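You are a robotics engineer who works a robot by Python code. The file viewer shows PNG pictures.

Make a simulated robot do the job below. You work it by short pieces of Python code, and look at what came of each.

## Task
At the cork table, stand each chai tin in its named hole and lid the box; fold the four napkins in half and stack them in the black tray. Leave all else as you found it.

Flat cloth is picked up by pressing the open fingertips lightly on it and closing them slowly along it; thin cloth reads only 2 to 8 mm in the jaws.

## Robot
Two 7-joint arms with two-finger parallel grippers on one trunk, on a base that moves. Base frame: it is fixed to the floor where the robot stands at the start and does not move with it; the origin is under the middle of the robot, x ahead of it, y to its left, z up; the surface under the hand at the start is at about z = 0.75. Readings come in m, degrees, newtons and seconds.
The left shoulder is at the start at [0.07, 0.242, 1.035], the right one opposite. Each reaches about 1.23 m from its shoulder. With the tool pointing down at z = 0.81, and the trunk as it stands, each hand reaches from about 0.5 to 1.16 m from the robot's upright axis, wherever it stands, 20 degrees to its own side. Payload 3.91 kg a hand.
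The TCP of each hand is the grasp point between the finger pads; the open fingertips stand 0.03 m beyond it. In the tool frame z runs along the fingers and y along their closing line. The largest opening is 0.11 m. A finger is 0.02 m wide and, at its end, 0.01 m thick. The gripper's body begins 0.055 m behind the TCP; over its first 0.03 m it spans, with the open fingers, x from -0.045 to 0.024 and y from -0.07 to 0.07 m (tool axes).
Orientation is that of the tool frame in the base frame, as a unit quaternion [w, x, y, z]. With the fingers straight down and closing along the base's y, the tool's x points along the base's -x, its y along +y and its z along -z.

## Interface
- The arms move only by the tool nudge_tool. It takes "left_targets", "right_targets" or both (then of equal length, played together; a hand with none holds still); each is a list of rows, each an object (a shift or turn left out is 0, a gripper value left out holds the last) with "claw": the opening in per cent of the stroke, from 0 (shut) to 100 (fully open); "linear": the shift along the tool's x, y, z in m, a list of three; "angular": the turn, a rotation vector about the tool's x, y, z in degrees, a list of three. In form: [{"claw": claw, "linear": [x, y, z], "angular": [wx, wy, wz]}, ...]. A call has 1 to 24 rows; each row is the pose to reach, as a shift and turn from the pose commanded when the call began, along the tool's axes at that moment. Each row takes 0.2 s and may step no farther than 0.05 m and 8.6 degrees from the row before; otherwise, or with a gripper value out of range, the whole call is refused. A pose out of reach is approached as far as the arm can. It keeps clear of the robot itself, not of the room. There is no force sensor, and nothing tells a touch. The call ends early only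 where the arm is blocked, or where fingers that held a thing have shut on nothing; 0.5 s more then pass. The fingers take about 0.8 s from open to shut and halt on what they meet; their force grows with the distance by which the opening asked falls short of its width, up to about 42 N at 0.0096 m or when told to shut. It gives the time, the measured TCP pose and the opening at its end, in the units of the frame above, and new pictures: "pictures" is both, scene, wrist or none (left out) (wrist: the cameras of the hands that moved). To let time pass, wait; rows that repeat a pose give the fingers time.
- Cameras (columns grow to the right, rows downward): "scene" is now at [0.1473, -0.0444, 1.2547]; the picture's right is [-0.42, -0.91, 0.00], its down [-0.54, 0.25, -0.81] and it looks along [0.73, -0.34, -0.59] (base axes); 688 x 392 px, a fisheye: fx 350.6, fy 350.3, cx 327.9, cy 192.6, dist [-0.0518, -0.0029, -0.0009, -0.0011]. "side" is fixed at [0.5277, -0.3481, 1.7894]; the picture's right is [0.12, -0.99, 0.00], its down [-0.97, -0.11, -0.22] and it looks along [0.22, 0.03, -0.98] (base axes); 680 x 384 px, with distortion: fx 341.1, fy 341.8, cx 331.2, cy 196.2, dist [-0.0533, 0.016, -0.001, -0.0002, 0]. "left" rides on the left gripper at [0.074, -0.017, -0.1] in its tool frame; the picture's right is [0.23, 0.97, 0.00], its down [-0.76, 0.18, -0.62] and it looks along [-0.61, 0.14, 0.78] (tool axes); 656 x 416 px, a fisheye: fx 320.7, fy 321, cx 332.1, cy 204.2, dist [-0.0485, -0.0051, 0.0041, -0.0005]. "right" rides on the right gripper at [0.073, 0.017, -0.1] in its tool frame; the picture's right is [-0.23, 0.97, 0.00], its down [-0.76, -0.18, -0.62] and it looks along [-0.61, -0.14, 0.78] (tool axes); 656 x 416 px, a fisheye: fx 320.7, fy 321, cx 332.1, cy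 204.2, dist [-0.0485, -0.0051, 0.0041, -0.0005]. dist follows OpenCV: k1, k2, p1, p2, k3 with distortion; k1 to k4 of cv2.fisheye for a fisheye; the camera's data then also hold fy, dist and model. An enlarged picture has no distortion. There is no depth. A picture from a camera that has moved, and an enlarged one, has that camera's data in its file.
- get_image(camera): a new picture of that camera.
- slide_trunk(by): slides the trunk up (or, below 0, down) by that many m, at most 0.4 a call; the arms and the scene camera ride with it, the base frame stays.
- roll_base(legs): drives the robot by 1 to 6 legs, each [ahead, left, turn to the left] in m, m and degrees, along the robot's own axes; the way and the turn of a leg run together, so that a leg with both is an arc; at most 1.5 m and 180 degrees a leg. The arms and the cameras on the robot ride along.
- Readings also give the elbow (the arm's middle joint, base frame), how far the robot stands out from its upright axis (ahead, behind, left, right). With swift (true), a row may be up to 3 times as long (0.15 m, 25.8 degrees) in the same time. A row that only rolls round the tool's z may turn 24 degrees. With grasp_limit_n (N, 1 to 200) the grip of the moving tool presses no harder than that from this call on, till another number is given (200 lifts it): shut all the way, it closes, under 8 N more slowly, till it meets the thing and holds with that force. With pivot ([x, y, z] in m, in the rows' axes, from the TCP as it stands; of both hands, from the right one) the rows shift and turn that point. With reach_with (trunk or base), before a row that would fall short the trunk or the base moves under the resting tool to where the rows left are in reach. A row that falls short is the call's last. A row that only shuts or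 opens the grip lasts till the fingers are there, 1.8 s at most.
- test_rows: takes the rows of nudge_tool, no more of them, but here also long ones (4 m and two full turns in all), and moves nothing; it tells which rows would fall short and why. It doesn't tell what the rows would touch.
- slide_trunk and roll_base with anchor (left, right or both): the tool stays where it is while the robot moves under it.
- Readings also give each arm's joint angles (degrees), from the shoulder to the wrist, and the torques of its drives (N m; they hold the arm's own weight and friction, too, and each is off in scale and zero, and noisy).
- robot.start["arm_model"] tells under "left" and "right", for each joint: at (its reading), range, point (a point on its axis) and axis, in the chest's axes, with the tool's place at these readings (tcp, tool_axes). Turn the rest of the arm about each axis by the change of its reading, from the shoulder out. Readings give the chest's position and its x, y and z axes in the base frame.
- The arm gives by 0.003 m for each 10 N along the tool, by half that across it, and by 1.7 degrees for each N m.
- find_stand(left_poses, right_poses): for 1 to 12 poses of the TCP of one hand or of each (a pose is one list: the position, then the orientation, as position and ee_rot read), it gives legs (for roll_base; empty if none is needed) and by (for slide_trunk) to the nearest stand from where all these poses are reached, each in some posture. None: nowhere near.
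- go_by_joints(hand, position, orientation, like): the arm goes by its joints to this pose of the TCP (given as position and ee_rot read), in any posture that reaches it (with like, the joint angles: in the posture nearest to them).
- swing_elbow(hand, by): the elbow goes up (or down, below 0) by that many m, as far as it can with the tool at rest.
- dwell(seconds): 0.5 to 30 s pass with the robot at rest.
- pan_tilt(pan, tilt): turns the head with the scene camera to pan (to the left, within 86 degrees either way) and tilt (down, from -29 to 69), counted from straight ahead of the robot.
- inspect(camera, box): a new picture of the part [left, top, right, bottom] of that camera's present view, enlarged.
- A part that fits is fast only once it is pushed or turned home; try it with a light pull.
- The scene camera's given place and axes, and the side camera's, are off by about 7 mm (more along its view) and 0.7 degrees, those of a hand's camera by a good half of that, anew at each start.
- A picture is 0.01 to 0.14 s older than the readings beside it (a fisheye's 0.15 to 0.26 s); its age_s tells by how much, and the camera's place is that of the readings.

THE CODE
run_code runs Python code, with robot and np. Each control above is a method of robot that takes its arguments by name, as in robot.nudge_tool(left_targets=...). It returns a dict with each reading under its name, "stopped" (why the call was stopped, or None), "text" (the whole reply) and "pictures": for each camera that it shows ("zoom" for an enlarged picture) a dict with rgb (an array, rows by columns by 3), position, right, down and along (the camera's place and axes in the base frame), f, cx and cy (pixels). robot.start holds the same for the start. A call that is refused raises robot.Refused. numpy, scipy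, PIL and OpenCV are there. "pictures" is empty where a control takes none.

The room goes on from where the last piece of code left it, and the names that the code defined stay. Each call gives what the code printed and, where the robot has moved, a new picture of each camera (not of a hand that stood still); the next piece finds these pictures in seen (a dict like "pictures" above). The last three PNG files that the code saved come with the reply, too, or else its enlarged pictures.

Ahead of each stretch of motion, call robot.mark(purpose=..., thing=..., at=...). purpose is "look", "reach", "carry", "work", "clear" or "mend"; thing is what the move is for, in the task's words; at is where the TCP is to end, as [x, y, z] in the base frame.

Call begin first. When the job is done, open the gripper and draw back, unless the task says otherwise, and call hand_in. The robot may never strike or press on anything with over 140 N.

Request:
begin()

```text
The code runs in /workdir/runs/start0.
time: 0.0
left_position: [0.8467, -0.058, 0.9492]
left_ee_rot: [-0.001, 0.0, 1.0, 0.0]
left_grip_width: 0.11
left_joint angles: [89.0, 17.6, -76.2, 82.9, -93.0, 102.9, -115.1]
left_joint torques: [56.78, 3.56, 17.66, 0.43, 0.71, 0.22, 0.0]
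left_elbow: [0.597, 0.371, 1.035]
right_position: [0.6537, -0.6232, 0.9617]
right_ee_rot: [0.0, -0.001, 1.0, 0.0]
right_grip_width: 0.11
right_joint angles: [-16.4, 111.2, 14.0, 104.4, 108.6, -81.4, 18.6]
right_joint torques: [27.08, 41.72, 16.54, -8.63, 0.06, 0.46, -0.15]
right_elbow: [0.162, -0.743, 1.22]
trunk travel left (down, up): [-0.48, 0.46]
robot x, y, heading: [0.0004, 0.0015, 0.1]
stands out: [0.91, 0.27, 0.46, 0.84]
chest position: [0.0094, -0.0043, 1.0342]
chest axes: [[1.0, 0.0, -0.0091], [0.0, 1.0, 0.0041], [0.0091, -0.0041, 0.9999]]
head pan, tilt: [-24.6, 35.7]
at 0 s; pictures: scene, right, left, side
```

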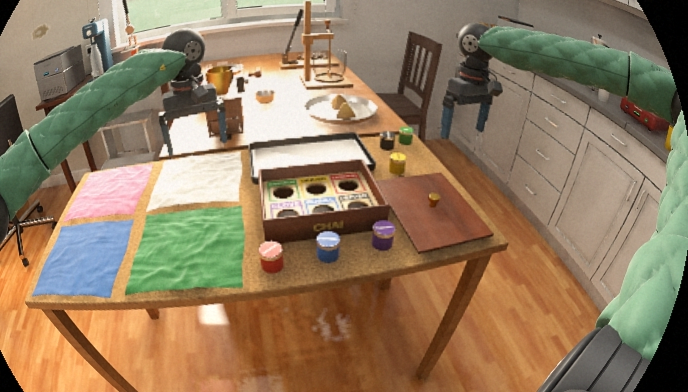

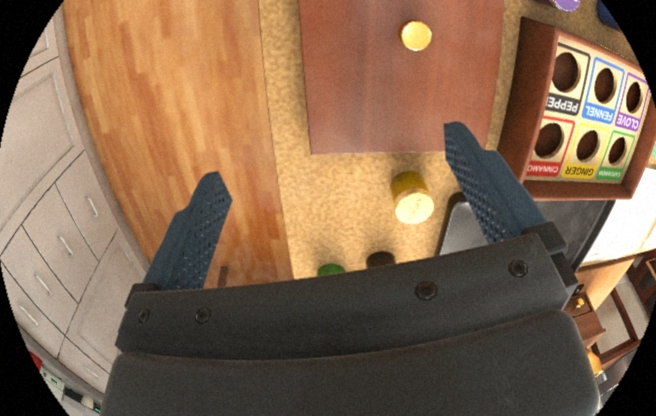

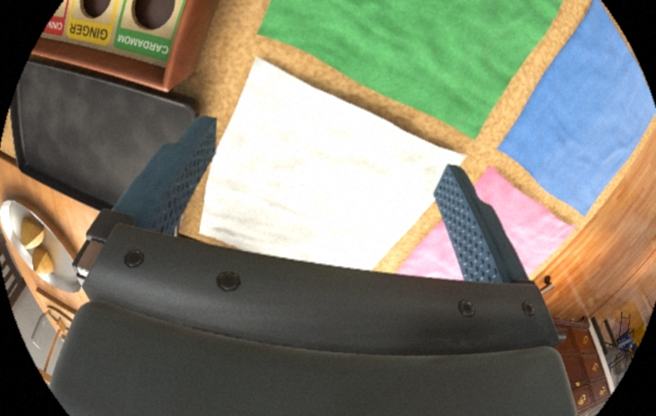

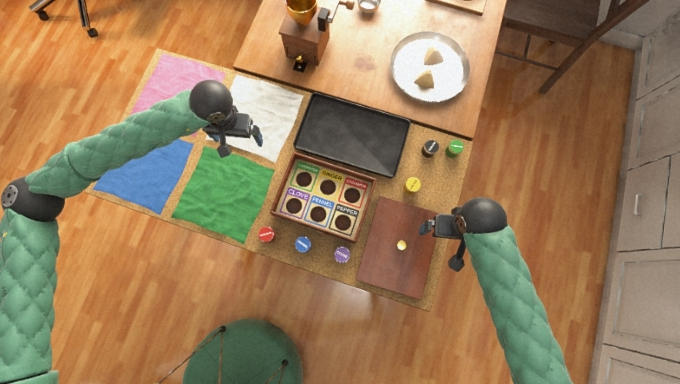

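```python
import json
from PIL import Image
print({k:(v if k not in('pictures',) else list(v.keys())) for k,v in robot.start.items()})
for k,p in robot.start['pictures'].items():
    print(k,{a:b for a,b in p.items() if a!='rgb'})
z1=robot.inspect(camera='side',box=[245,125,475,275])
z2=robot.inspect(camera='scene',box=[240,115,500,280])
print({a:b for a,b in z1['pictures']['zoom'].items() if a!='rgb'}, z1['pictures']['zoom']['rgb'].shape)
print(z1['text'])
```

```text
{'stopped': None, 'text': 'time: 0.0\nleft_position: [0.8467, -0.058, 0.9492]\nleft_ee_rot: [-0.001, 0.0, 1.0, 0.0]\nleft_grip_width: 0.11\nleft_joint angles: [89.0, 17.6, -76.2, 82.9, -93.0, 102.9, -115.1]\nleft_joint torques: [56.78, 3.56, 17.66, 0.43, 0.71, 0.22, 0.0]\nleft_elbow: [0.597, 0.371, 1.035]\nright_position: [0.6537, -0.6232, 0.9617]\nright_ee_rot: [0.0, -0.001, 1.0, 0.0]\nright_grip_width: 0.11\nright_joint angles: [-16.4, 111.2, 14.0, 104.4, 108.6, -81.4, 18.6]\nright_joint torques: [27.08, 41.72, 16.54, -8.63, 0.06, 0.46, -0.15]\nright_elbow: [0.162, -0.743, 1.22]\ntrunk travel left (down, up): [-0.48, 0.46]\nrobot x, y, heading: [0.0004, 0.0015, 0.1]\nstands out: [0.91, 0.27, 0.46, 0.84]\nchest position: [0.0094, -0.0043, 1.0342]\nchest axes: [[1.0, 0.0, -0.0091], [0.0, 1.0, 0.0041], [0.0091, -0.0041, 0.9999]]\nhead pan, tilt: [-24.6, 35.7]', 'time': 0.0, 'left_position': [0.8467, -0.058, 0.9492], 'left_ee_rot': [-0.001, 0.0, 1.0, 0.0], 'left_grip_width': 0.11, 'left_joint angles': [89.0, 17.6, -76.2, 82.9, -93.0, 102.9, -115.1], 'left_joint torques': [56.78, 3.56, 17.66, 0.43, 0.71, 0.22, 0.0], 'left_elbow': [0.597, 0.371, 1.035], 'right_position': [0.6537, -0.6232, 0.9617], 'right_ee_rot': [0.0, -0.001, 1.0, 0.0], 'right_grip_width': 0.11, 'right_joint angles': [-16.4, 111.2, 14.0, 104.4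, 108.6, -81.4, 18.6], 'right_joint torques': [27.08, 41.72, 16.54, -8.63, 0.06, 0.46, -0.15], 'right_elbow': [0.162, -0.743, 1.22], 'trunk travel left (down, up)': [-0.48, 0.46], 'robot x, y, heading': [0.0004, 0.0015, 0.1], 'stands out': [0.91, 0.27, 0.46, 0.84], 'chest position': [0.0094, -0.0043, 1.0342], 'chest axes': [[1.0, 0.0, -0.0091], [0.0, 1.0, 0.0041], [0.0091, -0.0041, 0.9999]], 'head pan, tilt': [-24.6, 35.7], 'pictures': ['scene', 'right', 'left', 'side'], 'arm_model': {'left': {'at': [89.02, 17.56, -76.2, 82.87, -92.98, 102.88, -115.15], 'range': [[-66.0, 170.0], [-23.0, 147.0], [-147.0, 147.0], [2.0, 144.0], [-164.0, 164.0], [-115.0, 115.0], [-172.0, 172.0]], 'point': [[0.0605, 0.1601, 0.0006], [0.0606, 0.2468, 0.0003], [0.2152, 0.2957, -0.0011], [0.5871, 0.3755, 0.0044], [0.6865, 0.2503, 0.0409], [0.8259, -0.0486, 0.1214], [0.8269, -0.049, 0.0664]], 'axis': [[0.0, -1.0, 0.0041], [0.008, 0.0041, 1.0], [-0.9534, -0.3016, 0.0089], [0.0642, -0.2315, -0.9707], [-0.4108, 0.8803, -0.2371], [0.9049, 0.4255, 0.0119], [-0.017, 0.0082, 0.9998]], 'slides': [False, False, False, False, False, False, False], 'tcp': [0.8292, -0.0501, -0.0686], 'tool_axes': [[-0.9999, -0.0006, -0.0169], [-0.0005, 1.0, -0.0082], [0.017, -0.0082, -0.9998]]}, 'right': {'at': [-16.43, 111.2, 13.96, 104.38, 108.55, -81.41, 18.62], 'range': [[-66.0, 170.0], [-23.0, 147.0], [-147.0, 147.0], [2.0, 144.0], [-164.0, 164.0], [-115.0, 115.0], [-172.0, 172.0]], 'point': [[0.0605, -0.1516, 0.0019], [0.0605, -0.2382, 0.0023], [0.0766, -0.3893, 0.0593], [0.1511, -0.7384, 0.1906], [0.3138, -0.7207, 0.1811], [0.6326, -0.6136, 0.135], [0.6336, -0.6141, 0.08]], 'axis': [[0.0, -1.0, 0.0041], [-0.9617, 0.0012, 0.2741], [0.0991, -0.9309, 0.3517], [0.016, 0.3548, 0.9348], [0.9392, 0.3154, -0.1358], [0.3201, -0.9473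, 0.0137], [0.0174, -0.0086, -0.9998]], 'slides': [False, False, False, False, False, False, False], 'tcp': [0.6359, -0.6153, -0.0549], 'tool_axes': [[-0.9998, -0.001, -0.0174], [-0.0008, 1.0, -0.0086], [0.0174, -0.0086, -0.9998]]}}}
scene {'position': array([ 0.1473, -0.0444,  1.2547]), 'right': array([-4.158e-01, -9.094e-01,  1.000e-04]), 'down': array([-0.5375,  0.2457, -0.8066]), 'along': array([ 0.7336, -0.3354, -0.591 ]), 'f': 350.6, 'cx': 327.9, 'cy': 192.6, 'fy': 350.3, 'dist': array([-0.0518, -0.0029, -0.0009, -0.0011]), 'model': 'fisheye', 'age_s': 0.246}
right {'position': array([ 0.5801, -0.6054,  1.0621]), 'right': array([ 2.262e-01,  9.741e-01, -1.000e-04]), 'down': array([ 0.7627, -0.1771,  0.6221]), 'along': array([ 0.606 , -0.1407, -0.7829]), 'f': 320.7, 'cx': 332.1, 'cy': 204.2, 'fy': 321.0, 'dist': array([-0.0485, -0.0051,  0.0041, -0.0005]), 'model': 'fisheye', 'age_s': 0.228}
left {'position': array([ 0.7734, -0.0742,  1.0494]), 'right': array([-0.228 ,  0.9737,  0.0011]), 'down': array([0.7625, 0.1778, 0.622 ]), 'along': array([ 0.6054,  0.1426, -0.783 ]), 'f': 320.7, 'cx': 332.1, 'cy': 204.2, 'fy': 321.0, 'dist': array([-0.0485, -0.0051,  0.0041, -0.0005]), 'model': 'fisheye', 'age_s': 0.209}
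side {'position': array([ 0.5277, -0.3481,  1.7894]), 'right': array([ 0.1168, -0.9932,  0.    ]), 'down': array([-0.9695, -0.114 , -0.217 ]), 'along': array([ 0.2155,  0.0253, -0.9762]), 'f': 341.1, 'cx': 331.2, 'cy': 196.2, 'fy': 341.8, 'dist': array([-0.0533,  0.016 , -0.001 , -0.0002,  0.    ]), 'model': 'radial', 'age_s': 0.1}
{'position': array([ 0.5277, -0.3481,  1.7894]), 'right': array([ 0.1168, -0.9932,  0.    ]), 'down': array([-0.9695, -0.114 , -0.217 ]), 'along': array([ 0.2155,  0.0253, -0.9762]), 'f': 867.2, 'cx': 265.1, 'cy': 182.3, 'age_s': 0.1} (385, 680, 3)
2.54 times; it has an f, cx and cy of its own
at 0 s; pictures: 002_zoom.png, 003_zoom.png
```

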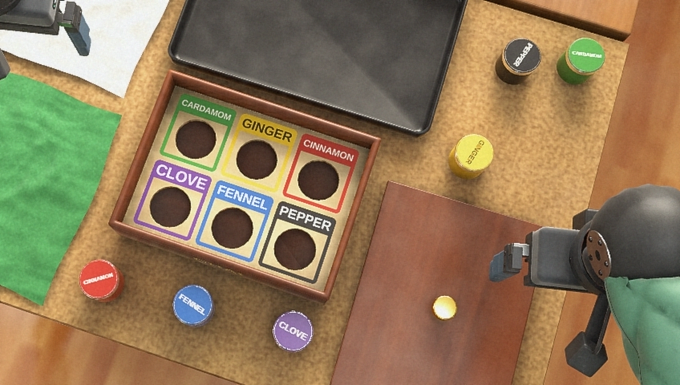

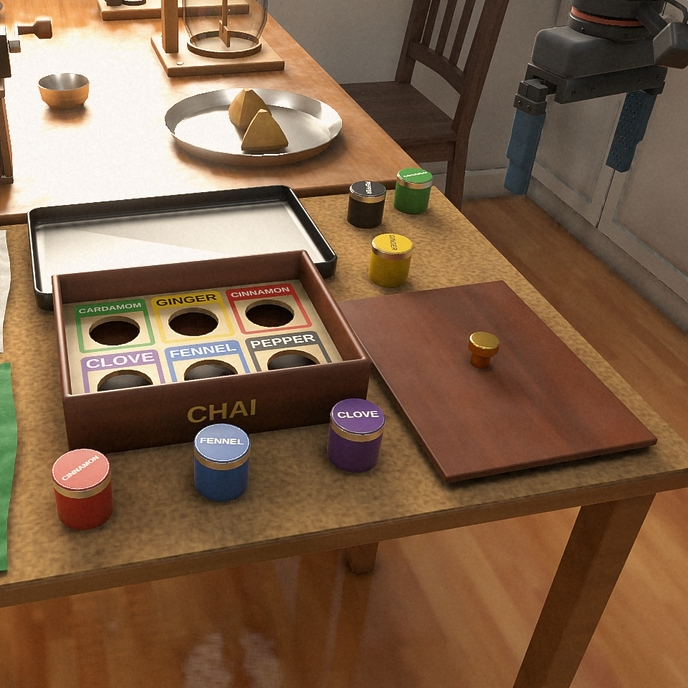

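```python
import cv2
from scipy.spatial.transform import Rotation as Rot
from scipy.optimize import least_squares
np.set_printoptions(precision=4,suppress=True)
def Rm(p): return np.array([p['right'],p['down'],p['along']]).T
def Kof(p): return np.array([[p['f'],0,p['cx']],[0,p.get('fy',p['f']),p['cy']],[0,0,1.]])
def camray(p,uv):
    uv=np.array(uv,float).reshape(-1,1,2)
    m=p.get('model')
    if m=='fisheye':
        x=(uv[:,0,0]-p['cx'])/p['f']; y=(uv[:,0,1]-p['cy'])/p['fy']
        td=np.hypot(x,y); t=td.copy(); k=p['dist']
        for i in range(20):
            t=td/(1+k[0]*t**2+k[1]*t**4+k[2]*t**6+k[3]*t**8)
        s=np.sin(t)/np.maximum(td,1e-9)
        return np.c_[x*s,y*s,np.cos(t)]
    elif m=='radial':
        q=cv2.undistortPoints(uv,Kof(p),np.array(p['dist'],float))[:,0]
    else:
        q=np.c_[(uv[:,0,0]-p['cx'])/p['f'],(uv[:,0,1]-p['cy'])/p.get('fy',p['f'])]
    d=np.c_[q,np.ones(len(q))]
    return d/np.linalg.norm(d,axis=1)[:,None]
def ray(p,uv):
    return camray(p,uv)@Rm(p).T
def onz(p,uv,z):
    d=ray(p,uv); o=np.array(p['position'])
    r=o+d*((z-o[2])/d[:,2])[:,None]
    return r[0] if np.ndim(uv)==1 else r
def proj(p,X):
    X1=np.array(X,float).reshape(-1,3)
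    c=(X1-p['position'])@Rm(p)
    m=p.get('model')
    if m=='fisheye':
        r=np.hypot(c[:,0],c[:,1]); t=np.arctan2(r,c[:,2]); k=p['dist']
        td=t*(1+k[0]*t**2+k[1]*t**4+k[2]*t**6+k[3]*t**8)
        s=td/np.maximum(r,1e-9)
        o=np.c_[p['cx']+p['f']*c[:,0]*s,p['cy']+p['fy']*c[:,1]*s]
    elif m=='radial':
        o=cv2.projectPoints(c.reshape(-1,1,3),np.zeros(3),np.zeros(3),Kof(p),np.array(p['dist'],float))[0][:,0]
    else:
        o=np.c_[p['cx']+p['f']*c[:,0]/c[:,2],p['cy']+p.get('fy',p['f'])*c[:,1]/c[:,2]]
    return o[0] if np.ndim(X)==1 else o
def tri(*obs):
    A=np.zeros((3,3));b=np.zeros(3)
    for p,uv in obs:
        d=ray(p,uv)[0];M=np.eye(3)-np.outer(d,d);A+=M;b+=M@p['position']
    X=np.linalg.solve(A,b)
    return X,[round(float(np.linalg.norm(np.cross(X-p['position'],ray(p,uv)[0]))),4) for p,uv in obs]
def zoom(cam,box):
    return robot.inspect(camera=cam,box=[int(b) for b in box])['pictures']['zoom']
def save(img,name,s=1):
    im=Image.fromarray(np.asarray(img).astype(np.uint8))
    if s!=1: im=im.resize((int(im.width*s),int(im.height*s)),Image.LANCZOS)
    im.save(name)
Z1=z1['pictures']['zoom'];Z2=z2['pictures']['zoom']
S0=robot.start['pictures']
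pts={'cin':((99,279),(81,467)),'fen':((192,304),(221,442)),'clo':((292,330),(357,415)),'gin':((474,153),(392,243)),'pep':((522,55),(367,188)),'car':((586,56),(414,176)),'knob':((444,307),(484,340)),
'hcar':((195,140),(114,331)),'hgin':((256,160),(193,322)),'hcin':((318,181),(269,315)),
'boxFL':((170,70),(52,276)),'boxFR':((381,139),(305,250)),'boxNR':((328,297),(371,362)),'boxNL':((110,224),(64,397)),'lidFR':((0,0),(503,281)),'lidFL':((388,182),(337,302))}
for k,(a,b) in pts.items():
    print(k,*tri((Z1,a),(Z2,b)))
ZR=zoom('right',[480,0,656,215])
ZR2=zoom('right',[280,0,520,290])
ZL=zoom('left',[0,0,260,230])
```

```text
cin [ 0.6146 -0.1409  0.7801] [0.0027, 0.0027]
fen [ 0.5986 -0.2531  0.7764] [0.0017, 0.0017]
clo [ 0.5823 -0.3723  0.7747] [0.0009, 0.0009]
gin [ 0.8191 -0.5682  0.7701] [0.0011, 0.0011]
pep [ 0.9528 -0.6202  0.7677] [0.0009, 0.0009]
car [ 0.9626 -0.7006  0.764 ] [0.0013, 0.0013]
knob [ 0.6297 -0.5463  0.768 ] [0.0007, 0.0006]
hcar [ 0.7979 -0.2281  0.7633] [0.0021, 0.0021]
hgin [ 0.7818 -0.3058  0.7617] [0.0016, 0.0016]
hcin [ 0.7654 -0.3838  0.758 ] [0.0017, 0.0017]
boxFL [ 0.8731 -0.1897  0.7943] [0.0021, 0.0021]
boxFR [ 0.8176 -0.4525  0.7903] [0.0011, 0.0011]
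boxNR [ 0.6228 -0.4094  0.791 ] [0.0001, 0.0001]
boxNL [ 0.6771 -0.1476  0.8008] [0.0028, 0.0028]
lidFR [ 0.5741 -0.2244  1.1419] [0.2217, 0.2217]
lidFL [ 0.7771 -0.4717  0.7422] [0.0002, 0.0002]
at 0 s; pictures: 004_zoom.png, 005_zoom.png, 006_zoom.png
```

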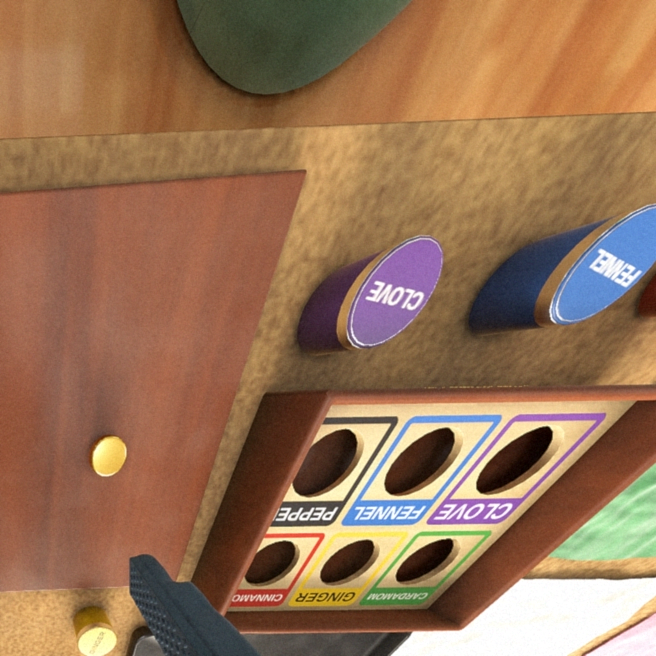

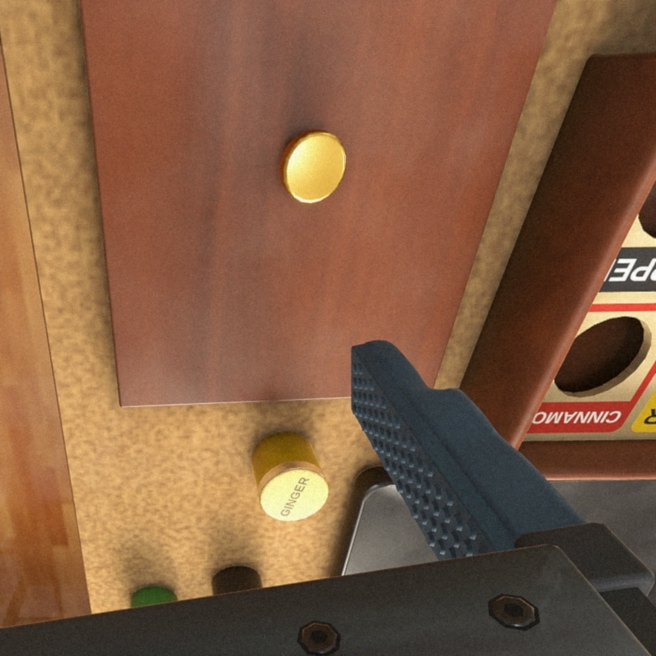

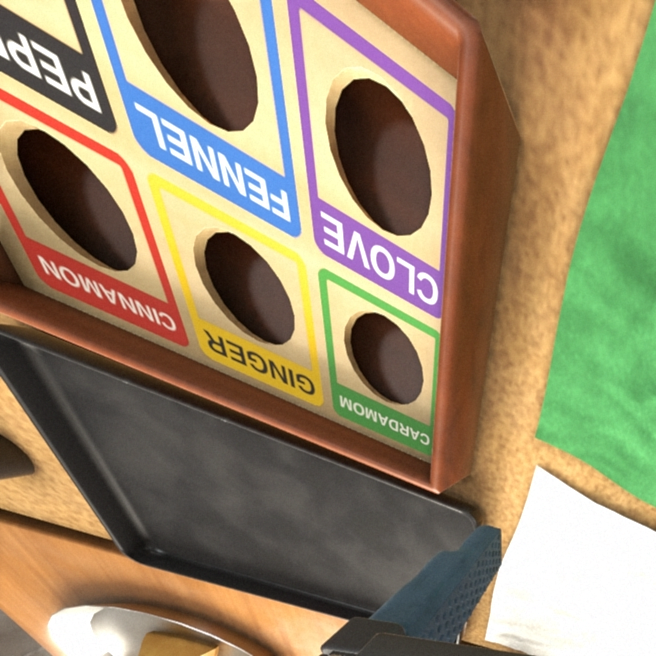

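```python
Z3=zoom('side',[70,35,330,255])
Z4=zoom('scene',[15,140,275,315])
Z5=zoom('side',[280,80,480,320])
for z in (Z3,Z4,Z5): print(z['rgb'].shape,z['f'],z['cx'],z['cy'])
```

```text
(385, 680, 3) 579.3 570.2 281.8
(688, 688, 3) 506.4 765.3 253.1
(385, 680, 3) 539.5 261.0 185.9
at 0 s; pictures: 007_zoom.png, 008_zoom.png, 009_zoom.png
```

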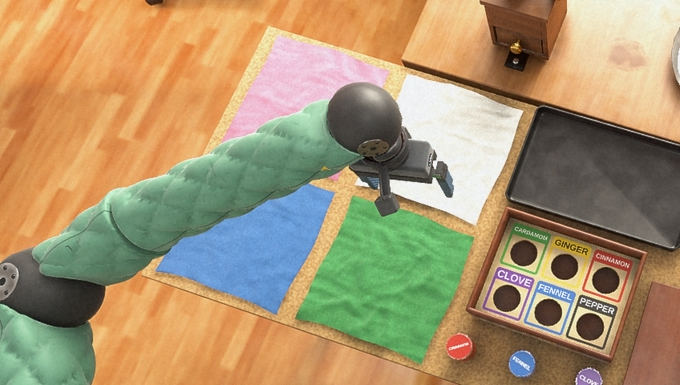

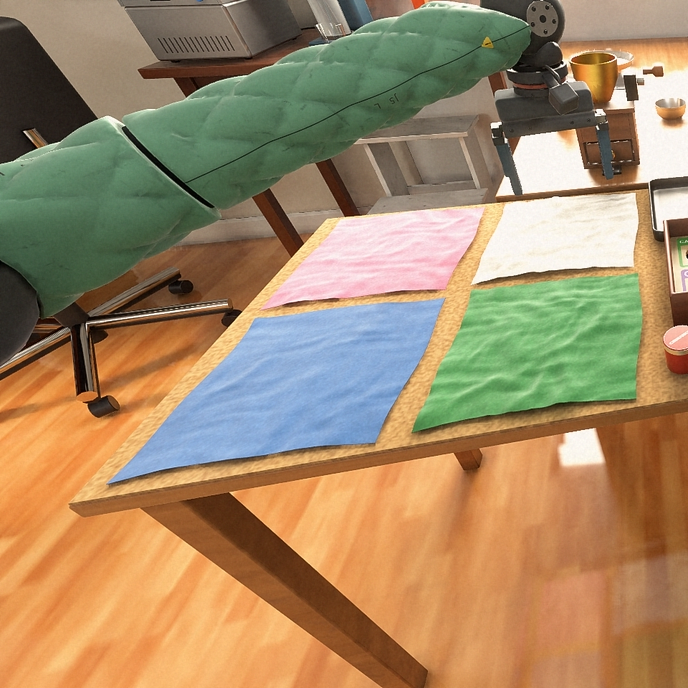

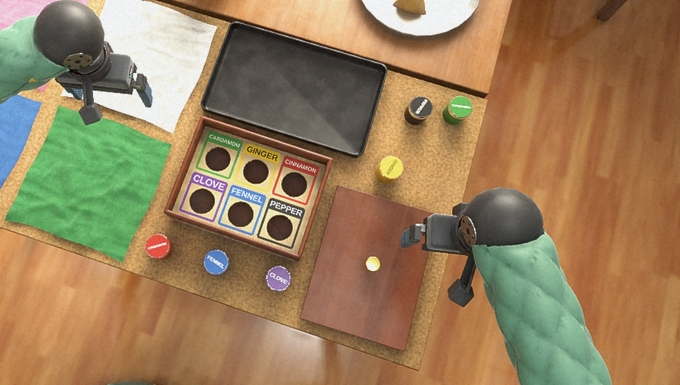

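```python
OBS=[] # (camname, pic, name, uv, sigma_px)
def add(cam,p,d,s=1.5):
    for k,uv in d.items(): OBS.append((cam,p,k,np.array(uv,float),s))
add('side',Z1,dict(cin=(99,279),fen=(192,304),clo=(292,330),gin=(474,153),pep=(522,55),car=(586,56),knob=(444,307),hcar=(195,140),hgin=(256,160),hcin=(318,181),hclo=(170,207),hfen=(231,228),hpep=(295,248),lidFL=(388,182),boxFL=(170,70),boxFR=(381,139),boxNR=(328,297),boxNL=(110,224)))
add('side',Z5,dict(lidNL=(301,317),lidNR=(406,349),tabNR=(418,370)))
add('scene',Z2,dict(cin=(81,467),fen=(221,442),clo=(357,415),gin=(392,243),pep=(367,188),car=(414,176),knob=(484,340),hcar=(114,331),hgin=(193,322),hcin=(269,315),boxFL=(52,276),boxFR=(305,250),boxNR=(371,362),boxNL=(64,397),lidFR=(503,281),lidFL=(337,302),lidNR=(656,440),lidNL=(446,477)))
add('right',ZR,dict(lidNL=(305,170),clo=(395,292),boxNR=(329,391),hfen=(423,461),hclo=(517,460),hgin=(350,560),hcar=(428,559)),2)
add('right',ZR2,dict(knob=(315,166),lidFR=(120,404),gin=(294,494),hcin=(602,357)),2)
add('left',ZL,dict(hcar=(384,358),hgin=(244,287),hclo=(379,151),boxFL=(440,492),boxNL=(478,18),gFR=(536,437),wNR=(538,465)),3)
add('left',S0['left'],dict(wFR=(200,233),wNL=(465,156),gFL=(476,138),bFR=(499,148),bFL=(585,215),pNR=(491,165),pNL=(575,226)),1.2)
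add('side',Z3,dict(gFR=(473,236),wNR=(476,225),wFR=(523,110),wFL=(408,74),gFL=(353,196),bFR=(335,192),gNL=(295,318),gNR=(421,363),bNR=(276,314),bNL=(156,271),pFL=(279,36),pFR=(388,70),tabFL=(269,27),tabNL=(142,274)))
add('scene',Z4,dict(gFR=(638,273),wNR=(633,266),wFR=(636,194),wFL=(505,203),wNL=(472,284),gFL=(472,290),bFR=(444,298),gNL=(413,432),gNR=(636,399),bNR=(376,443),bNL=(107,484),bFL=(255,318),pNL=(261,308),pNR=(443,289),pFR=(484,208),pFL=(340,218),tabNL=(69,504),tabFL=(328,218)))
CAL={c:np.zeros(6) for c in ('side','scene','left','right')}
def cal(p,c):
    if isinstance(c,str): c=CAL[c]
    R=Rm(p); q=dict(p); R2=R@Rot.from_rotvec(c[3:]).as_matrix()
    q['position']=np.array(p['position'])+R@c[:3]; q['right'],q['down'],q['along']=R2.T
    return q
SIG={'side':[.005,.005,.008]+[.009]*3,'scene':[.005,.005,.008]+[.009]*3,'left':[.003,.003,.004]+[.005]*3,'right':[.003,.003,.004]+[.005]*3}
LEVEL=[['cin','fen','clo','gin','pep','car'],['hcar','hgin','hcin','hclo','hfen','hpep'],['boxFL','boxFR','boxNR','boxNL'],['lidFL','lidFR','lidNL','lidNR'],['tabNR','tabNL','tabFL']]
def BA(extra=None,verbose=True):
    names=sorted({o[2] for o in OBS}); cams=list(CAL)
    X0=[]
    for n in names:
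        ob=[(cal(o[1],o[0]),o[3]) for o in OBS if o[2]==n]
        X0.append(tri(*ob)[0] if len({tuple(np.round(o[0]['position'],2)) for o in ob})>1 else onz(ob[0][0],ob[0][1],.75))
    x0=np.r_[np.concatenate([CAL[c] for c in cams]),np.ravel(X0)]
    groups={}
    for o in OBS: groups.setdefault(id(o[1]),[]).append(o)
    def res(x,det=False):
        C={c:x[6*i:6*i+6] for i,c in enumerate(cams)}; P=dict(zip(names,x[24:].reshape(-1,3)))
        r=[];d=[]
        for g in groups.values():
            e=proj(cal(g[0][1],C[g[0][0]]),np.array([P[o[2]] for o in g]))-np.array([o[3] for o in g])
            r.append((e/np.array([o[4] for o in g])[:,None]).ravel()); d+=[(o[0],o[2],ee) for o,ee in zip(g,e)]
        for c in cams: r.append(C[c]/SIG[c])
        for L in LEVEL:
            z=np.array([P[n][2] for n in L if n in P]); r.append((z-z.mean())/.0005)
        if extra: r.append(extra(P,C))
        if det: return d,C,P
        return np.concatenate(r)
    s=least_squares(res,x0,loss='soft_l1',x_scale=.01)
    d,C,P=res(s.x,True)
    CAL.update(C)
    if verbose:
        for c in cams: print(c,C[c][:3],np.degrees(C[c][3:]))
        print('big',[(a,b,e.round(1)) for a,b,e in d if np.linalg.norm(e)>2.5])
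    return P
P=BA()
for k,v in P.items(): print(k,v)
```

```text
side [ 0.0002  0.0008 -0.0058] [ 0.1239 -0.0598 -0.1732]
scene [-0.0014 -0.004   0.0012] [ 0.6965  0.3569 -0.9981]
left [-0.0003 -0.002   0.0027] [-0.014  -0.0084  0.1738]
right [ 0.0003  0.0003 -0.0011] [-0.0244  0.1255 -0.0426]
big []
bFL [0.9302 0.3896 0.7516]
bFR [0.8792 0.1502 0.7484]
bNL [0.687  0.4479 0.7483]
bNR [0.6345 0.2061 0.7472]
boxFL [ 0.867  -0.1912  0.8132]
boxFR [ 0.8124 -0.4501  0.8133]
boxNL [ 0.6756 -0.1504  0.8135]
boxNR [ 0.6199 -0.4079  0.8134]
car [ 0.9527 -0.6908  0.7951]
cin [ 0.6128 -0.1445  0.7952]
clo [ 0.5809 -0.3728  0.7952]
fen [ 0.5965 -0.2551  0.7951]
gFL [0.8743 0.1104 0.7548]
gFR [ 0.8235 -0.1304  0.7515]
gNL [0.631  0.1686 0.7505]
gNR [ 0.5782 -0.0728  0.7484]
gin [ 0.814  -0.564   0.7951]
hcar [ 0.7941 -0.2304  0.7806]
hcin [ 0.7621 -0.3834  0.7806]
hclo [ 0.7082 -0.2129  0.7807]
hfen [ 0.6922 -0.2876  0.7806]
hgin [ 0.7779 -0.3067  0.7807]
hpep [ 0.6772 -0.3653  0.7807]
knob [ 0.628  -0.5429  0.7928]
lidFL [ 0.7737 -0.4704  0.7643]
lidFR [ 0.7391 -0.6647  0.7643]
lidNL [ 0.5159 -0.4218  0.7642]
lidNR [ 0.4809 -0.6188  0.7642]
pFL [1.1969 0.3335 0.7525]
pFR [1.1505 0.0968 0.7464]
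pNL [0.9597 0.3924 0.7464]
pNR [0.9039 0.1526 0.7472]
pep [ 0.9446 -0.6136  0.7952]
tabFL [1.2204 0.3607 0.745 ]
tabNL [0.6781 0.4743 0.7449]
tabNR [ 0.4475 -0.6505  0.7449]
wFL [1.1442 0.0559 0.7514]
wFR [ 1.0951 -0.1865  0.7468]
wNL [0.903  0.1131 0.7458]
wNR [ 0.847  -0.1287  0.7489]
at 0 s; pictures: none, as the robot has not moved
```

```python
import time
TH=np.radians(-11.8); EU=np.array([np.cos(TH),np.sin(TH),0]); EV=np.array([-np.sin(TH),np.cos(TH),0]); EZ=np.array([0,0,1.])
def ortho(p,c,z,half=(.1,.1),res=.0005,th=None):
    th=TH if th is None else th
    eu=np.array([np.cos(th),np.sin(th),0]); ev=np.array([-np.sin(th),np.cos(th),0])
    nu,nv=int(2*half[0]/res),int(2*half[1]/res)
    a=half[0]-np.arange(nu)*res; b=half[1]-np.arange(nv)*res
    X=np.array([c[0],c[1],z])+a[:,None,None]*eu+b[None,:,None]*ev
    uv=proj(p,X.reshape(-1,3)).reshape(nu,nv,2).astype(np.float32)
    im=cv2.remap(np.ascontiguousarray(p['rgb']),uv[...,0],uv[...,1],cv2.INTER_CUBIC)
    back=lambda x,y: np.array([c[0],c[1],z])+(half[0]-y*res)*eu+(half[1]-x*res)*ev
    return im,back
def zoomat(cam,X,w,p=None):
    p=p or robot.get_image(camera=cam)['pictures'][cam]
    u,v=proj(cal(p,cam),X); H,W=p['rgb'].shape[:2]
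    h=w*H/W if cam=='side' else w
    return zoom(cam,[max(0,u-w/2),max(0,v-h/2),min(W,u+w/2),min(H,v+h/2)])
ZB=zoomat('side',[.74,-.3,.78],140)
ZT=zoomat('side',[.597,-.255,.795],114)
im,_=ortho(cal(ZB,'side'),[.7437,-.2999],.7807,(.11,.15),.0004); save(im,'a.png')
im,_=ortho(cal(ZT,'side'),[.597,-.255],.795,(.05,.15),.0004); save(im,'b.png')
ZC=zoomat('scene',[.597,-.255,.775],70); save(ZC['rgb'],'c.png')
```

```text
at 0 s; pictures: a.png, b.png, c.png
```

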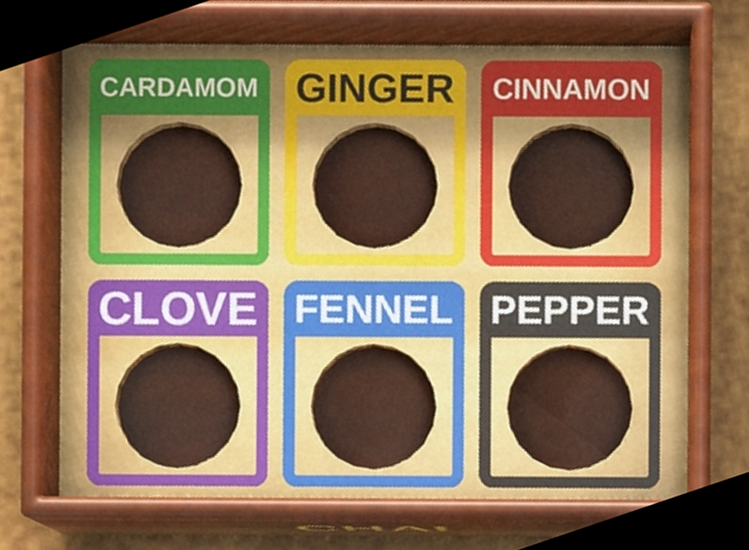

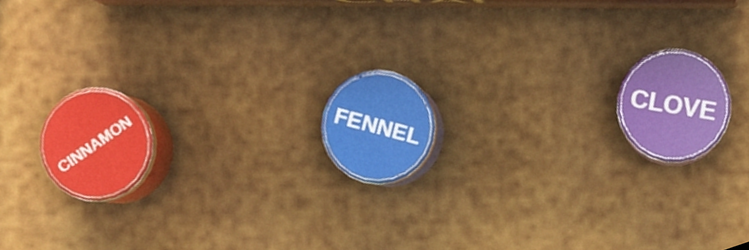

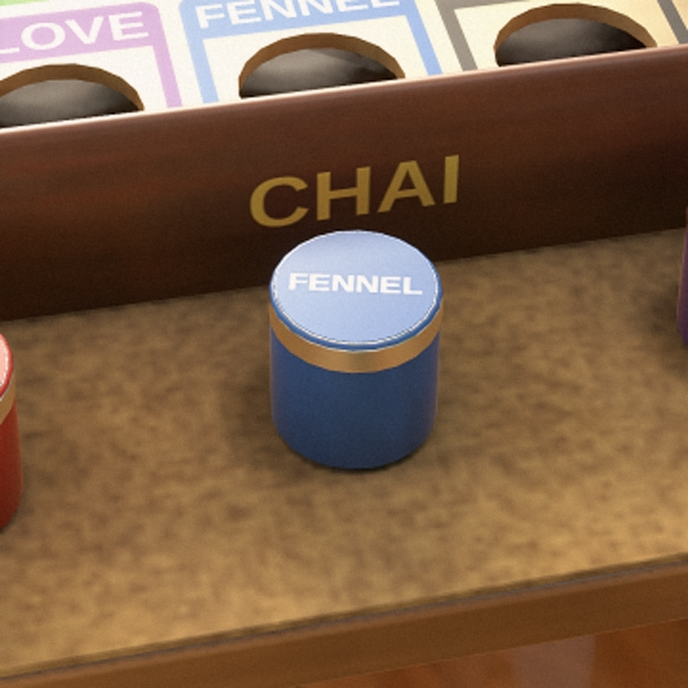

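```python
def q2R(q): return Rot.from_quat([q[1],q[2],q[3],q[0]])
def R2q(R):
    x,y,z,w=R.as_quat(); return [float(w),float(x),float(y),float(z)]
RD=q2R([0,0,1,0])
def down(yaw_deg): return Rot.from_euler('z',yaw_deg,degrees=True)*RD
ST=robot.start
CMD={h:[np.array(ST[h+'_position'],float),q2R(ST[h+'_ee_rot']),100.] for h in('left','right')}
def rowsof(h,poses):
    p0,R0,_=CMD[h]; out=[]
    for p,R,c in poses:
        r={'linear':[float(a) for a in R0.inv().apply(np.array(p)-p0)],'angular':[float(a) for a in (R0.inv()*R).as_rotvec(degrees=True)]}
        if c is not None: r['claw']=float(np.clip(c,0,100))
        out.append(r)
    return out
def test(h,poses,**k):
    r=robot.test_rows(**{h+'_targets':rowsof(h,[(p,R,None) for p,R in poses])},**k); return r['text']
Y=-11.8
def at(n,z): return np.array([P[n][0],P[n][1],z])
for t in ['gin','pep','car','clo','fen','cin']:
    print(t,test('right',[(at(t,.87),down(Y)),(at(t,.81),down(Y)),(at(t,.89),down(Y)),(at('h'+t,.89),down(Y)),(at('h'+t,.815),down(Y))]))
print(robot.find_stand(right_poses=[list(at(t,.81))+R2q(down(Y)) for t in ['gin','pep','car','clo','fen','cin']])['text'])
print(robot.find_stand(left_poses=[list(at(t,.78))+R2q(down(Y)) for t in ['pFL','pNL','wFL','wNL','bNL','gNL']],right_poses=[list(at(t,.78))+R2q(down(Y)) for t in ['pFR','pNR','wFR','wNR','bNR','gNR']])['text'])
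```

```text
gin every row is in reach
pep every row is in reach
car right hand would fall short: row 2 (row 2: joint 1, 2 at its end (1 is at the shoulder); short by 0.018 m and 0.0 degrees; another posture of the arm reaches the last pose; with reach_with the robot looks for a place from which the rows are in reach)
clo every row is in reach
fen every row is in reach
cin every row is in reach
legs: [[0.075, -0.15, 0.0]]
by: 0.0
legs: [[0.375, 0.075, 0.0]]
by: 0.3
at 0 s; pictures: scene, side
```

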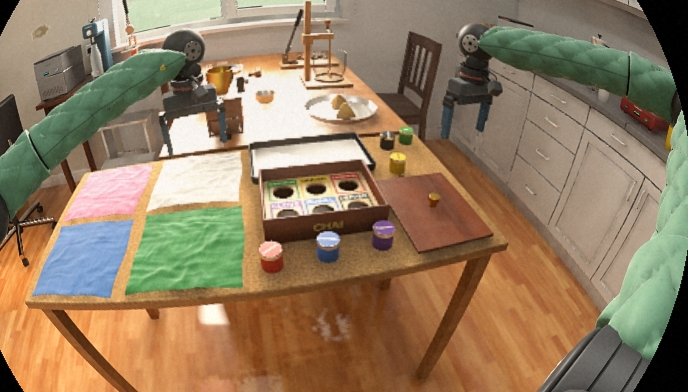

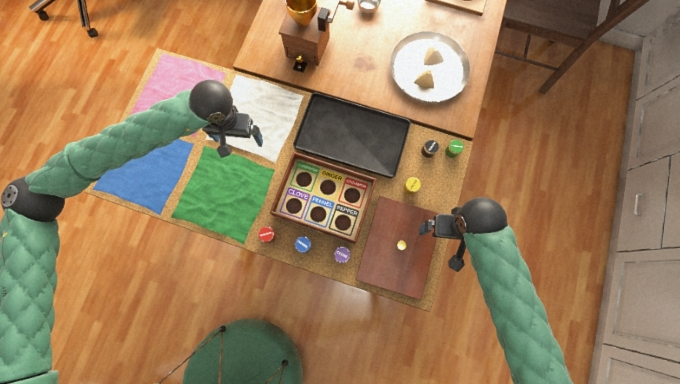

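```python
AM=robot.start['arm_model']
def chest(st): return np.array(st['chest position']),np.array(st['chest axes']).T
def fk(h,q,ch):
    m=AM[h]; R=np.eye(3); t=np.zeros(3); pts=[];axs=[]
    for i in range(7):
        a=np.array(m['axis'][i]);a=a/np.linalg.norm(a);p=np.array(m['point'][i])
        pts.append(R@p+t); axs.append(R@a)
        Ri=cv2.Rodrigues(a*np.radians(q[i]-m['at'][i]))[0]
        t=R@(p-Ri@p)+t; R=R@Ri
    c,C=ch
    return C@(R@np.array(m['tcp'])+t)+c, C@R@np.array(m['tool_axes']).T, np.array(pts)@C.T+c, np.array(axs)@C.T
def ik(h,p,R,q0,ch,it=100):
    q=np.array(q0,float); rg=np.array(AM[h]['range']); Rt=R.as_matrix()
    for i in range(it):
        x,M,pts,ax=fk(h,q,ch)
        e=np.r_[p-x,.3*cv2.Rodrigues(Rt@M.T)[0].ravel()]
        if np.linalg.norm(e)<2e-4: break
        J=np.r_[np.cross(ax,x-pts).T,.3*ax.T]
        for k in range(2):
            dq=np.degrees(J.T@np.linalg.solve(J@J.T+1e-4*np.eye(6),e))
            bad=((q<=rg[:,0]+2)&(dq<0))|((q>=rg[:,1]-2)&(dq>0))
            if not bad.any(): break
            J[:,bad]=0
        dq*=min(1,10/np.abs(dq).max()); q=np.clip(q+dq,rg[:,0]+2,rg[:,1]-2)
    return q,np.linalg.norm(e),pts[3]
ch=chest(ST)
for h in AM: print(fk(h,ST[h+'_joint angles'],ch)[0],ST[h+'_position'])
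for q0 in ([100,50,76,90,93,100,115],[100,50,76,90,-93,-100,-65],[100,50,-76,90,93,-100,0],[100,50,-76,90,-93,100,-115],[100,50,76,90,93,-100,0]):
    print('seed',q0)
    for t in ['gin','car','hcar','cin']:
        q,e,el=ik('right',at(t,.81),down(Y),q0,ch); print(t,q.round(0),round(e,4),el)
```

```text
[ 0.838  -0.0536  0.9576] [0.8467, -0.058, 0.9492]
[ 0.6449 -0.6189  0.9716] [0.6537, -0.6232, 0.9617]
seed [100, 50, 76, 90, 93, 100, 115]
gin [ 85. -18.  87.  86.  95.  91. 124.] 0.0 [ 0.5948 -0.1141  0.9917]
car [ 87.   6.  87.  45.  95.  90. 142.] 0.0 [ 0.6037 -0.3321  1.0046]
hcar [ 38. -21.  18. 101. 143. 113. 165.] 0.1036 [ 0.4142 -0.0594  0.6584]
cin [ 12. -21.  -4. 129. 147. 113. 170.] 0.1593 [ 0.2105 -0.0464  0.5495]
seed [100, 50, 76, 90, -93, -100, -65]
gin [ 86. -18.  89.  86. -86. -90. -57.] 0.0 [ 0.5954 -0.1137  1.0017]
car [ 87.   6.  89.  45. -87. -89. -38.] 0.0 [ 0.604  -0.3318  1.0096]
hcar [  38.  -21.   18.  101.  -37. -113.  -15.] 0.1037 [ 0.4141 -0.0594  0.6583]
cin [  12.  -21.   -4.  129.  -31. -113.   -4.] 0.157 [ 0.2097 -0.0466  0.5493]
seed [100, 50, -76, 90, 93, -100, 0]
gin [ 83.  64. -85.  86.  87. -89.  33.] 0.0 [ 0.3365 -0.7137  1.0079]
car [ 85.  48. -84.  45.  86. -90.   8.] 0.0 [ 0.4571 -0.6209  1.0067]
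hcar [ 84.  47. -86. 100.  86. -91.  65.] 0.0 [ 0.4672 -0.6093  0.9965]
cin [ 84.  48. -87. 124.  86. -91.  88.] 0.0 [ 0.4568 -0.62    0.9943]
seed [100, 50, -76, 90, -93, 100, -115]
gin [  82.   64.  -83.   86.  -93.   90. -147.] 0.0 [ 0.3365 -0.7135  1.0042]
car [  88.   49.  -90.   46.  -90.   87. -170.] 0.0065 [ 0.4522 -0.6266  1.0206]
hcar [  83.   46.  -84.  100.  -95.   91. -115.] 0.0 [ 0.4669 -0.6089  0.9906]
cin [ 82.  48. -85. 124. -95.  92. -92.] 0.0002 [ 0.4563 -0.6196  0.9857]
seed [100, 50, 76, 90, 93, -100, 0]
gin [  48.   51.  -27.   86.   61. -113.   27.] 0.0 [ 0.3545 -0.6518  0.8221]
car [  64.   32.   -8.   45.   22. -110.   -7.] 0.0 [ 0.5003 -0.5247  0.8646]
hcar [  58.   38.  -48.  100.   67. -113.   60.] 0.0 [ 0.4577 -0.5541  0.8196]
cin [  57.   41.  -55.  124.   75. -112.   84.] 0.0 [ 0.4377 -0.5768  0.8184]
at 0 s; pictures: none, as the robot has not moved
```

```python
qa=np.array(ST['right_joint angles']); qb=ik('right',at('gin',.885),down(Y),[83,64,-85,86,87,-89,33],ch)[0]
print(qb.round(0))
for s in np.linspace(0,1,6):
    x,M,pts,_=fk('right',qa+(qb-qa)*s,ch); print(x,pts[3],M[:,2])
LOG=[]
def upd(r):
    global ST
    ST=r
    return r
def show(r=None,hs=('left','right')):
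    r=r or ST
    print('t',r['time'],'stopped',r['stopped'],'chest',r['chest position'])
    for h in hs:
        Rr=q2R(r[h+'_ee_rot'])
        print(h,r[h+'_position'],'cmd',CMD[h][0],'rot err',(Rr*CMD[h][1].inv()).as_rotvec(degrees=True).round(2),'w',r[h+'_grip_width'],'q',r[h+'_joint angles'],'el',r[h+'_elbow'])
robot.mark(purpose='reach',thing='ginger chai tin',at=[float(a) for a in at('gin',.81)])
r=upd(robot.go_by_joints(hand='right',position=[float(a) for a in at('gin',.885)],orientation=R2q(down(Y)),like=[float(a) for a in qb]))
CMD['right'][:2]=[at('gin',.885),down(Y)]
print(r['text'])
```

```text
[ 88.  64. -83.  86.  89. -95.  34.]
[ 0.6449 -0.6189  0.9716] [ 0.1621 -0.7435  1.2205] [ 0.0092 -0.0035 -0.9999]
[ 0.6043 -0.715   0.937 ] [ 0.0985 -0.7726  1.1448] [ 0.0407  0.0632 -0.9971]
[ 0.6059 -0.739   0.8728] [ 0.0974 -0.7835  1.0559] [ 0.0438  0.1519 -0.9874]
[ 0.6573 -0.7028  0.8245] [ 0.1545 -0.7762  0.991 ] [ 0.0208  0.2025 -0.979 ]
[ 0.7365 -0.6335  0.8251] [ 0.2464 -0.752   0.9785] [-0.0076  0.1607 -0.9869]
[ 0.814  -0.5639  0.885 ] [ 0.3384 -0.7134  1.0303] [-0.     -0.     -0.9999]
time: 8.3
left_position: [0.8465, -0.0579, 0.9492]
left_ee_rot: [-0.001, 0.0, 1.0, 0.001]
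left_grip_width: 0.11
left_joint angles: [89.1, 17.6, -76.2, 83.0, -92.9, 103.0, -115.0]
left_joint torques: [55.77, 3.46, 17.77, -0.48, 0.58, 0.28, 0.03]
left_elbow: [0.597, 0.371, 1.035]
right_position: [0.8142, -0.5641, 0.885]
right_ee_rot: [-0.001, 0.101, 0.995, 0.003]
right_grip_width: 0.11
right_joint angles: [89.4, 65.2, -83.6, 87.9, 89.4, -95.3, 34.3]
right_joint torques: [39.65, 6.22, 17.36, -2.02, 0.04, 0.45, -0.09]
right_elbow: [0.33, -0.718, 1.035]
trunk travel left (down, up): [-0.48, 0.46]
robot x, y, heading: [0.0004, 0.0015, 0.1]
stands out: [0.91, 0.27, 0.46, 0.8]
chest position: [0.0108, -0.0039, 1.0331]
chest axes: [[0.9999, 0.0001, -0.0105], [0.0, 1.0, 0.0038], [0.0105, -0.0038, 0.9999]]
head pan, tilt: [-24.6, 35.7]
at 8 s; pictures: scene, right, side
```

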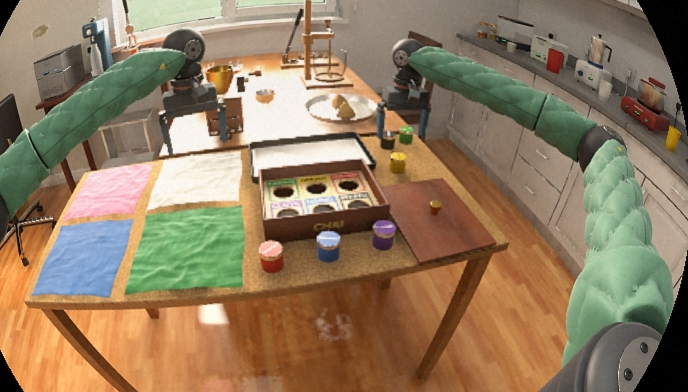

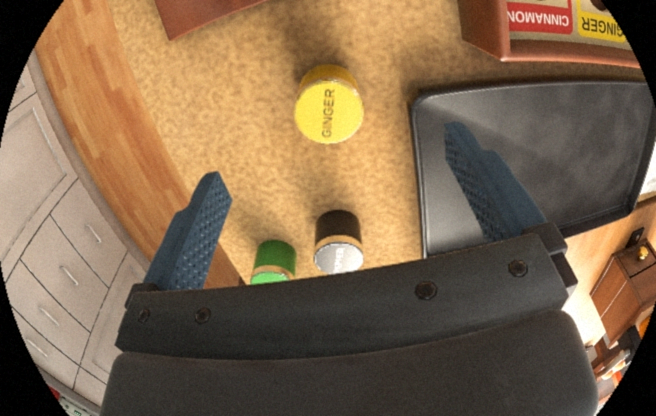

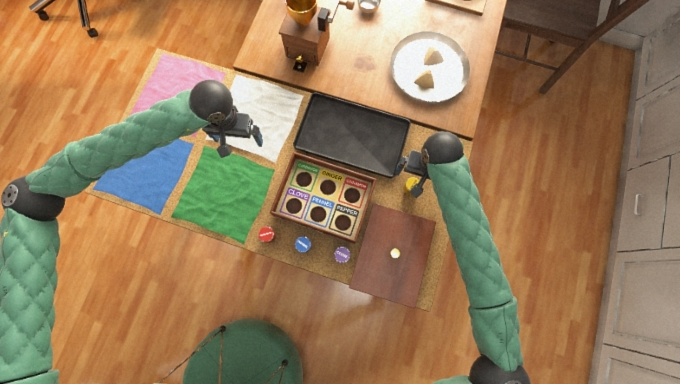

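```python
SE1=dict(seen)
ZB2=zoomat('side',[.74,-.3,.78],140)
im,_=ortho(cal(ZB2,'side'),[.7437,-.2999],.7807,(.11,.15),.0004); im0,_=ortho(cal(ZB,'side'),[.7437,-.2999],.7807,(.11,.15),.0004)
g=lambda a: cv2.cvtColor(a,cv2.COLOR_RGB2GRAY).astype(np.float32)
print('box shift px(0.4mm)',cv2.phaseCorrelate(g(im0)[80:480,80:680],g(im)[80:480,80:680]))
Za=zoom('side',[300,170,470,320]); Zb=zoom('scene',[350,150,520,290])
save(Za['rgb'],'a.png'); save(Zb['rgb'],'b.png')
Zg=zoom('right',[270,45,390,165]); save(Zg['rgb'],'c.png')
```

```text
box shift px(0.4mm) ((0.0008344905130002189, 0.003675311783183588), 0.9859634867986043)
at 8 s; pictures: a.png, b.png, c.png
```

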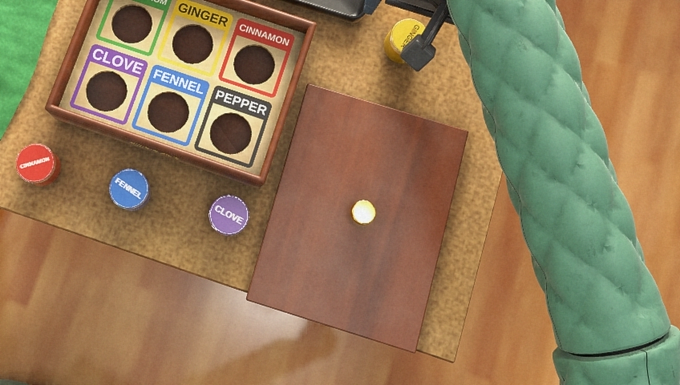

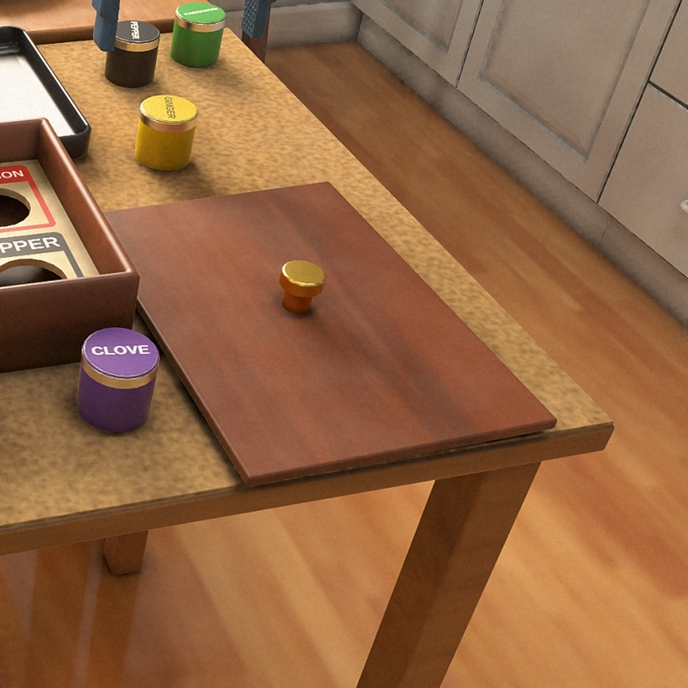

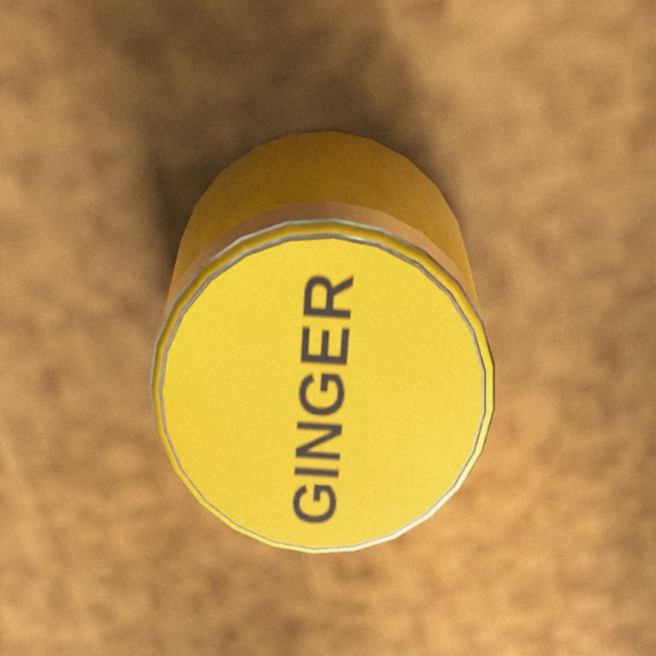

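```python
def circ(p,uvs,z):
    X=onz(p,np.array(uvs,float),z)[:,:2]
    s=least_squares(lambda c:np.hypot(*(X-c[:2]).T)-c[2],np.r_[X.mean(0),.02])
    return np.r_[s.x[:2],z],s.x[2]
c,rad=circ(cal(Zg,'right'),[(151,388),(495,388),(325,553),(325,219)],.795); print(c,rad,P['gin'])
add('right',Zg,dict(gin=proj(cal(Zg,'right'),c)),4)
Zp=zoom('right',[235,190,385,300]); save(Zp['rgb'],'a.png')
# fingers in the hand picture
Zf1=zoom('right',[150,150,270,270]); Zf2=zoom('right',[420,105,540,225])
save(np.hstack([Zf1['rgb'],Zf2['rgb']]),'b.png')
im,_=ortho(cal(seen['right'],'right'),[.83,-.56],.747,(.14,.14),.0005); im2,_=ortho(cal(Z1,'side'),[.83,-.56],.747,(.14,.14),.0005); save(np.hstack([im,im2]),'c.png')
```

```text
[ 0.8152 -0.565   0.795 ] 0.022578294833673043 [ 0.814  -0.564   0.7951]
at 8 s; pictures: a.png, b.png, c.png
```

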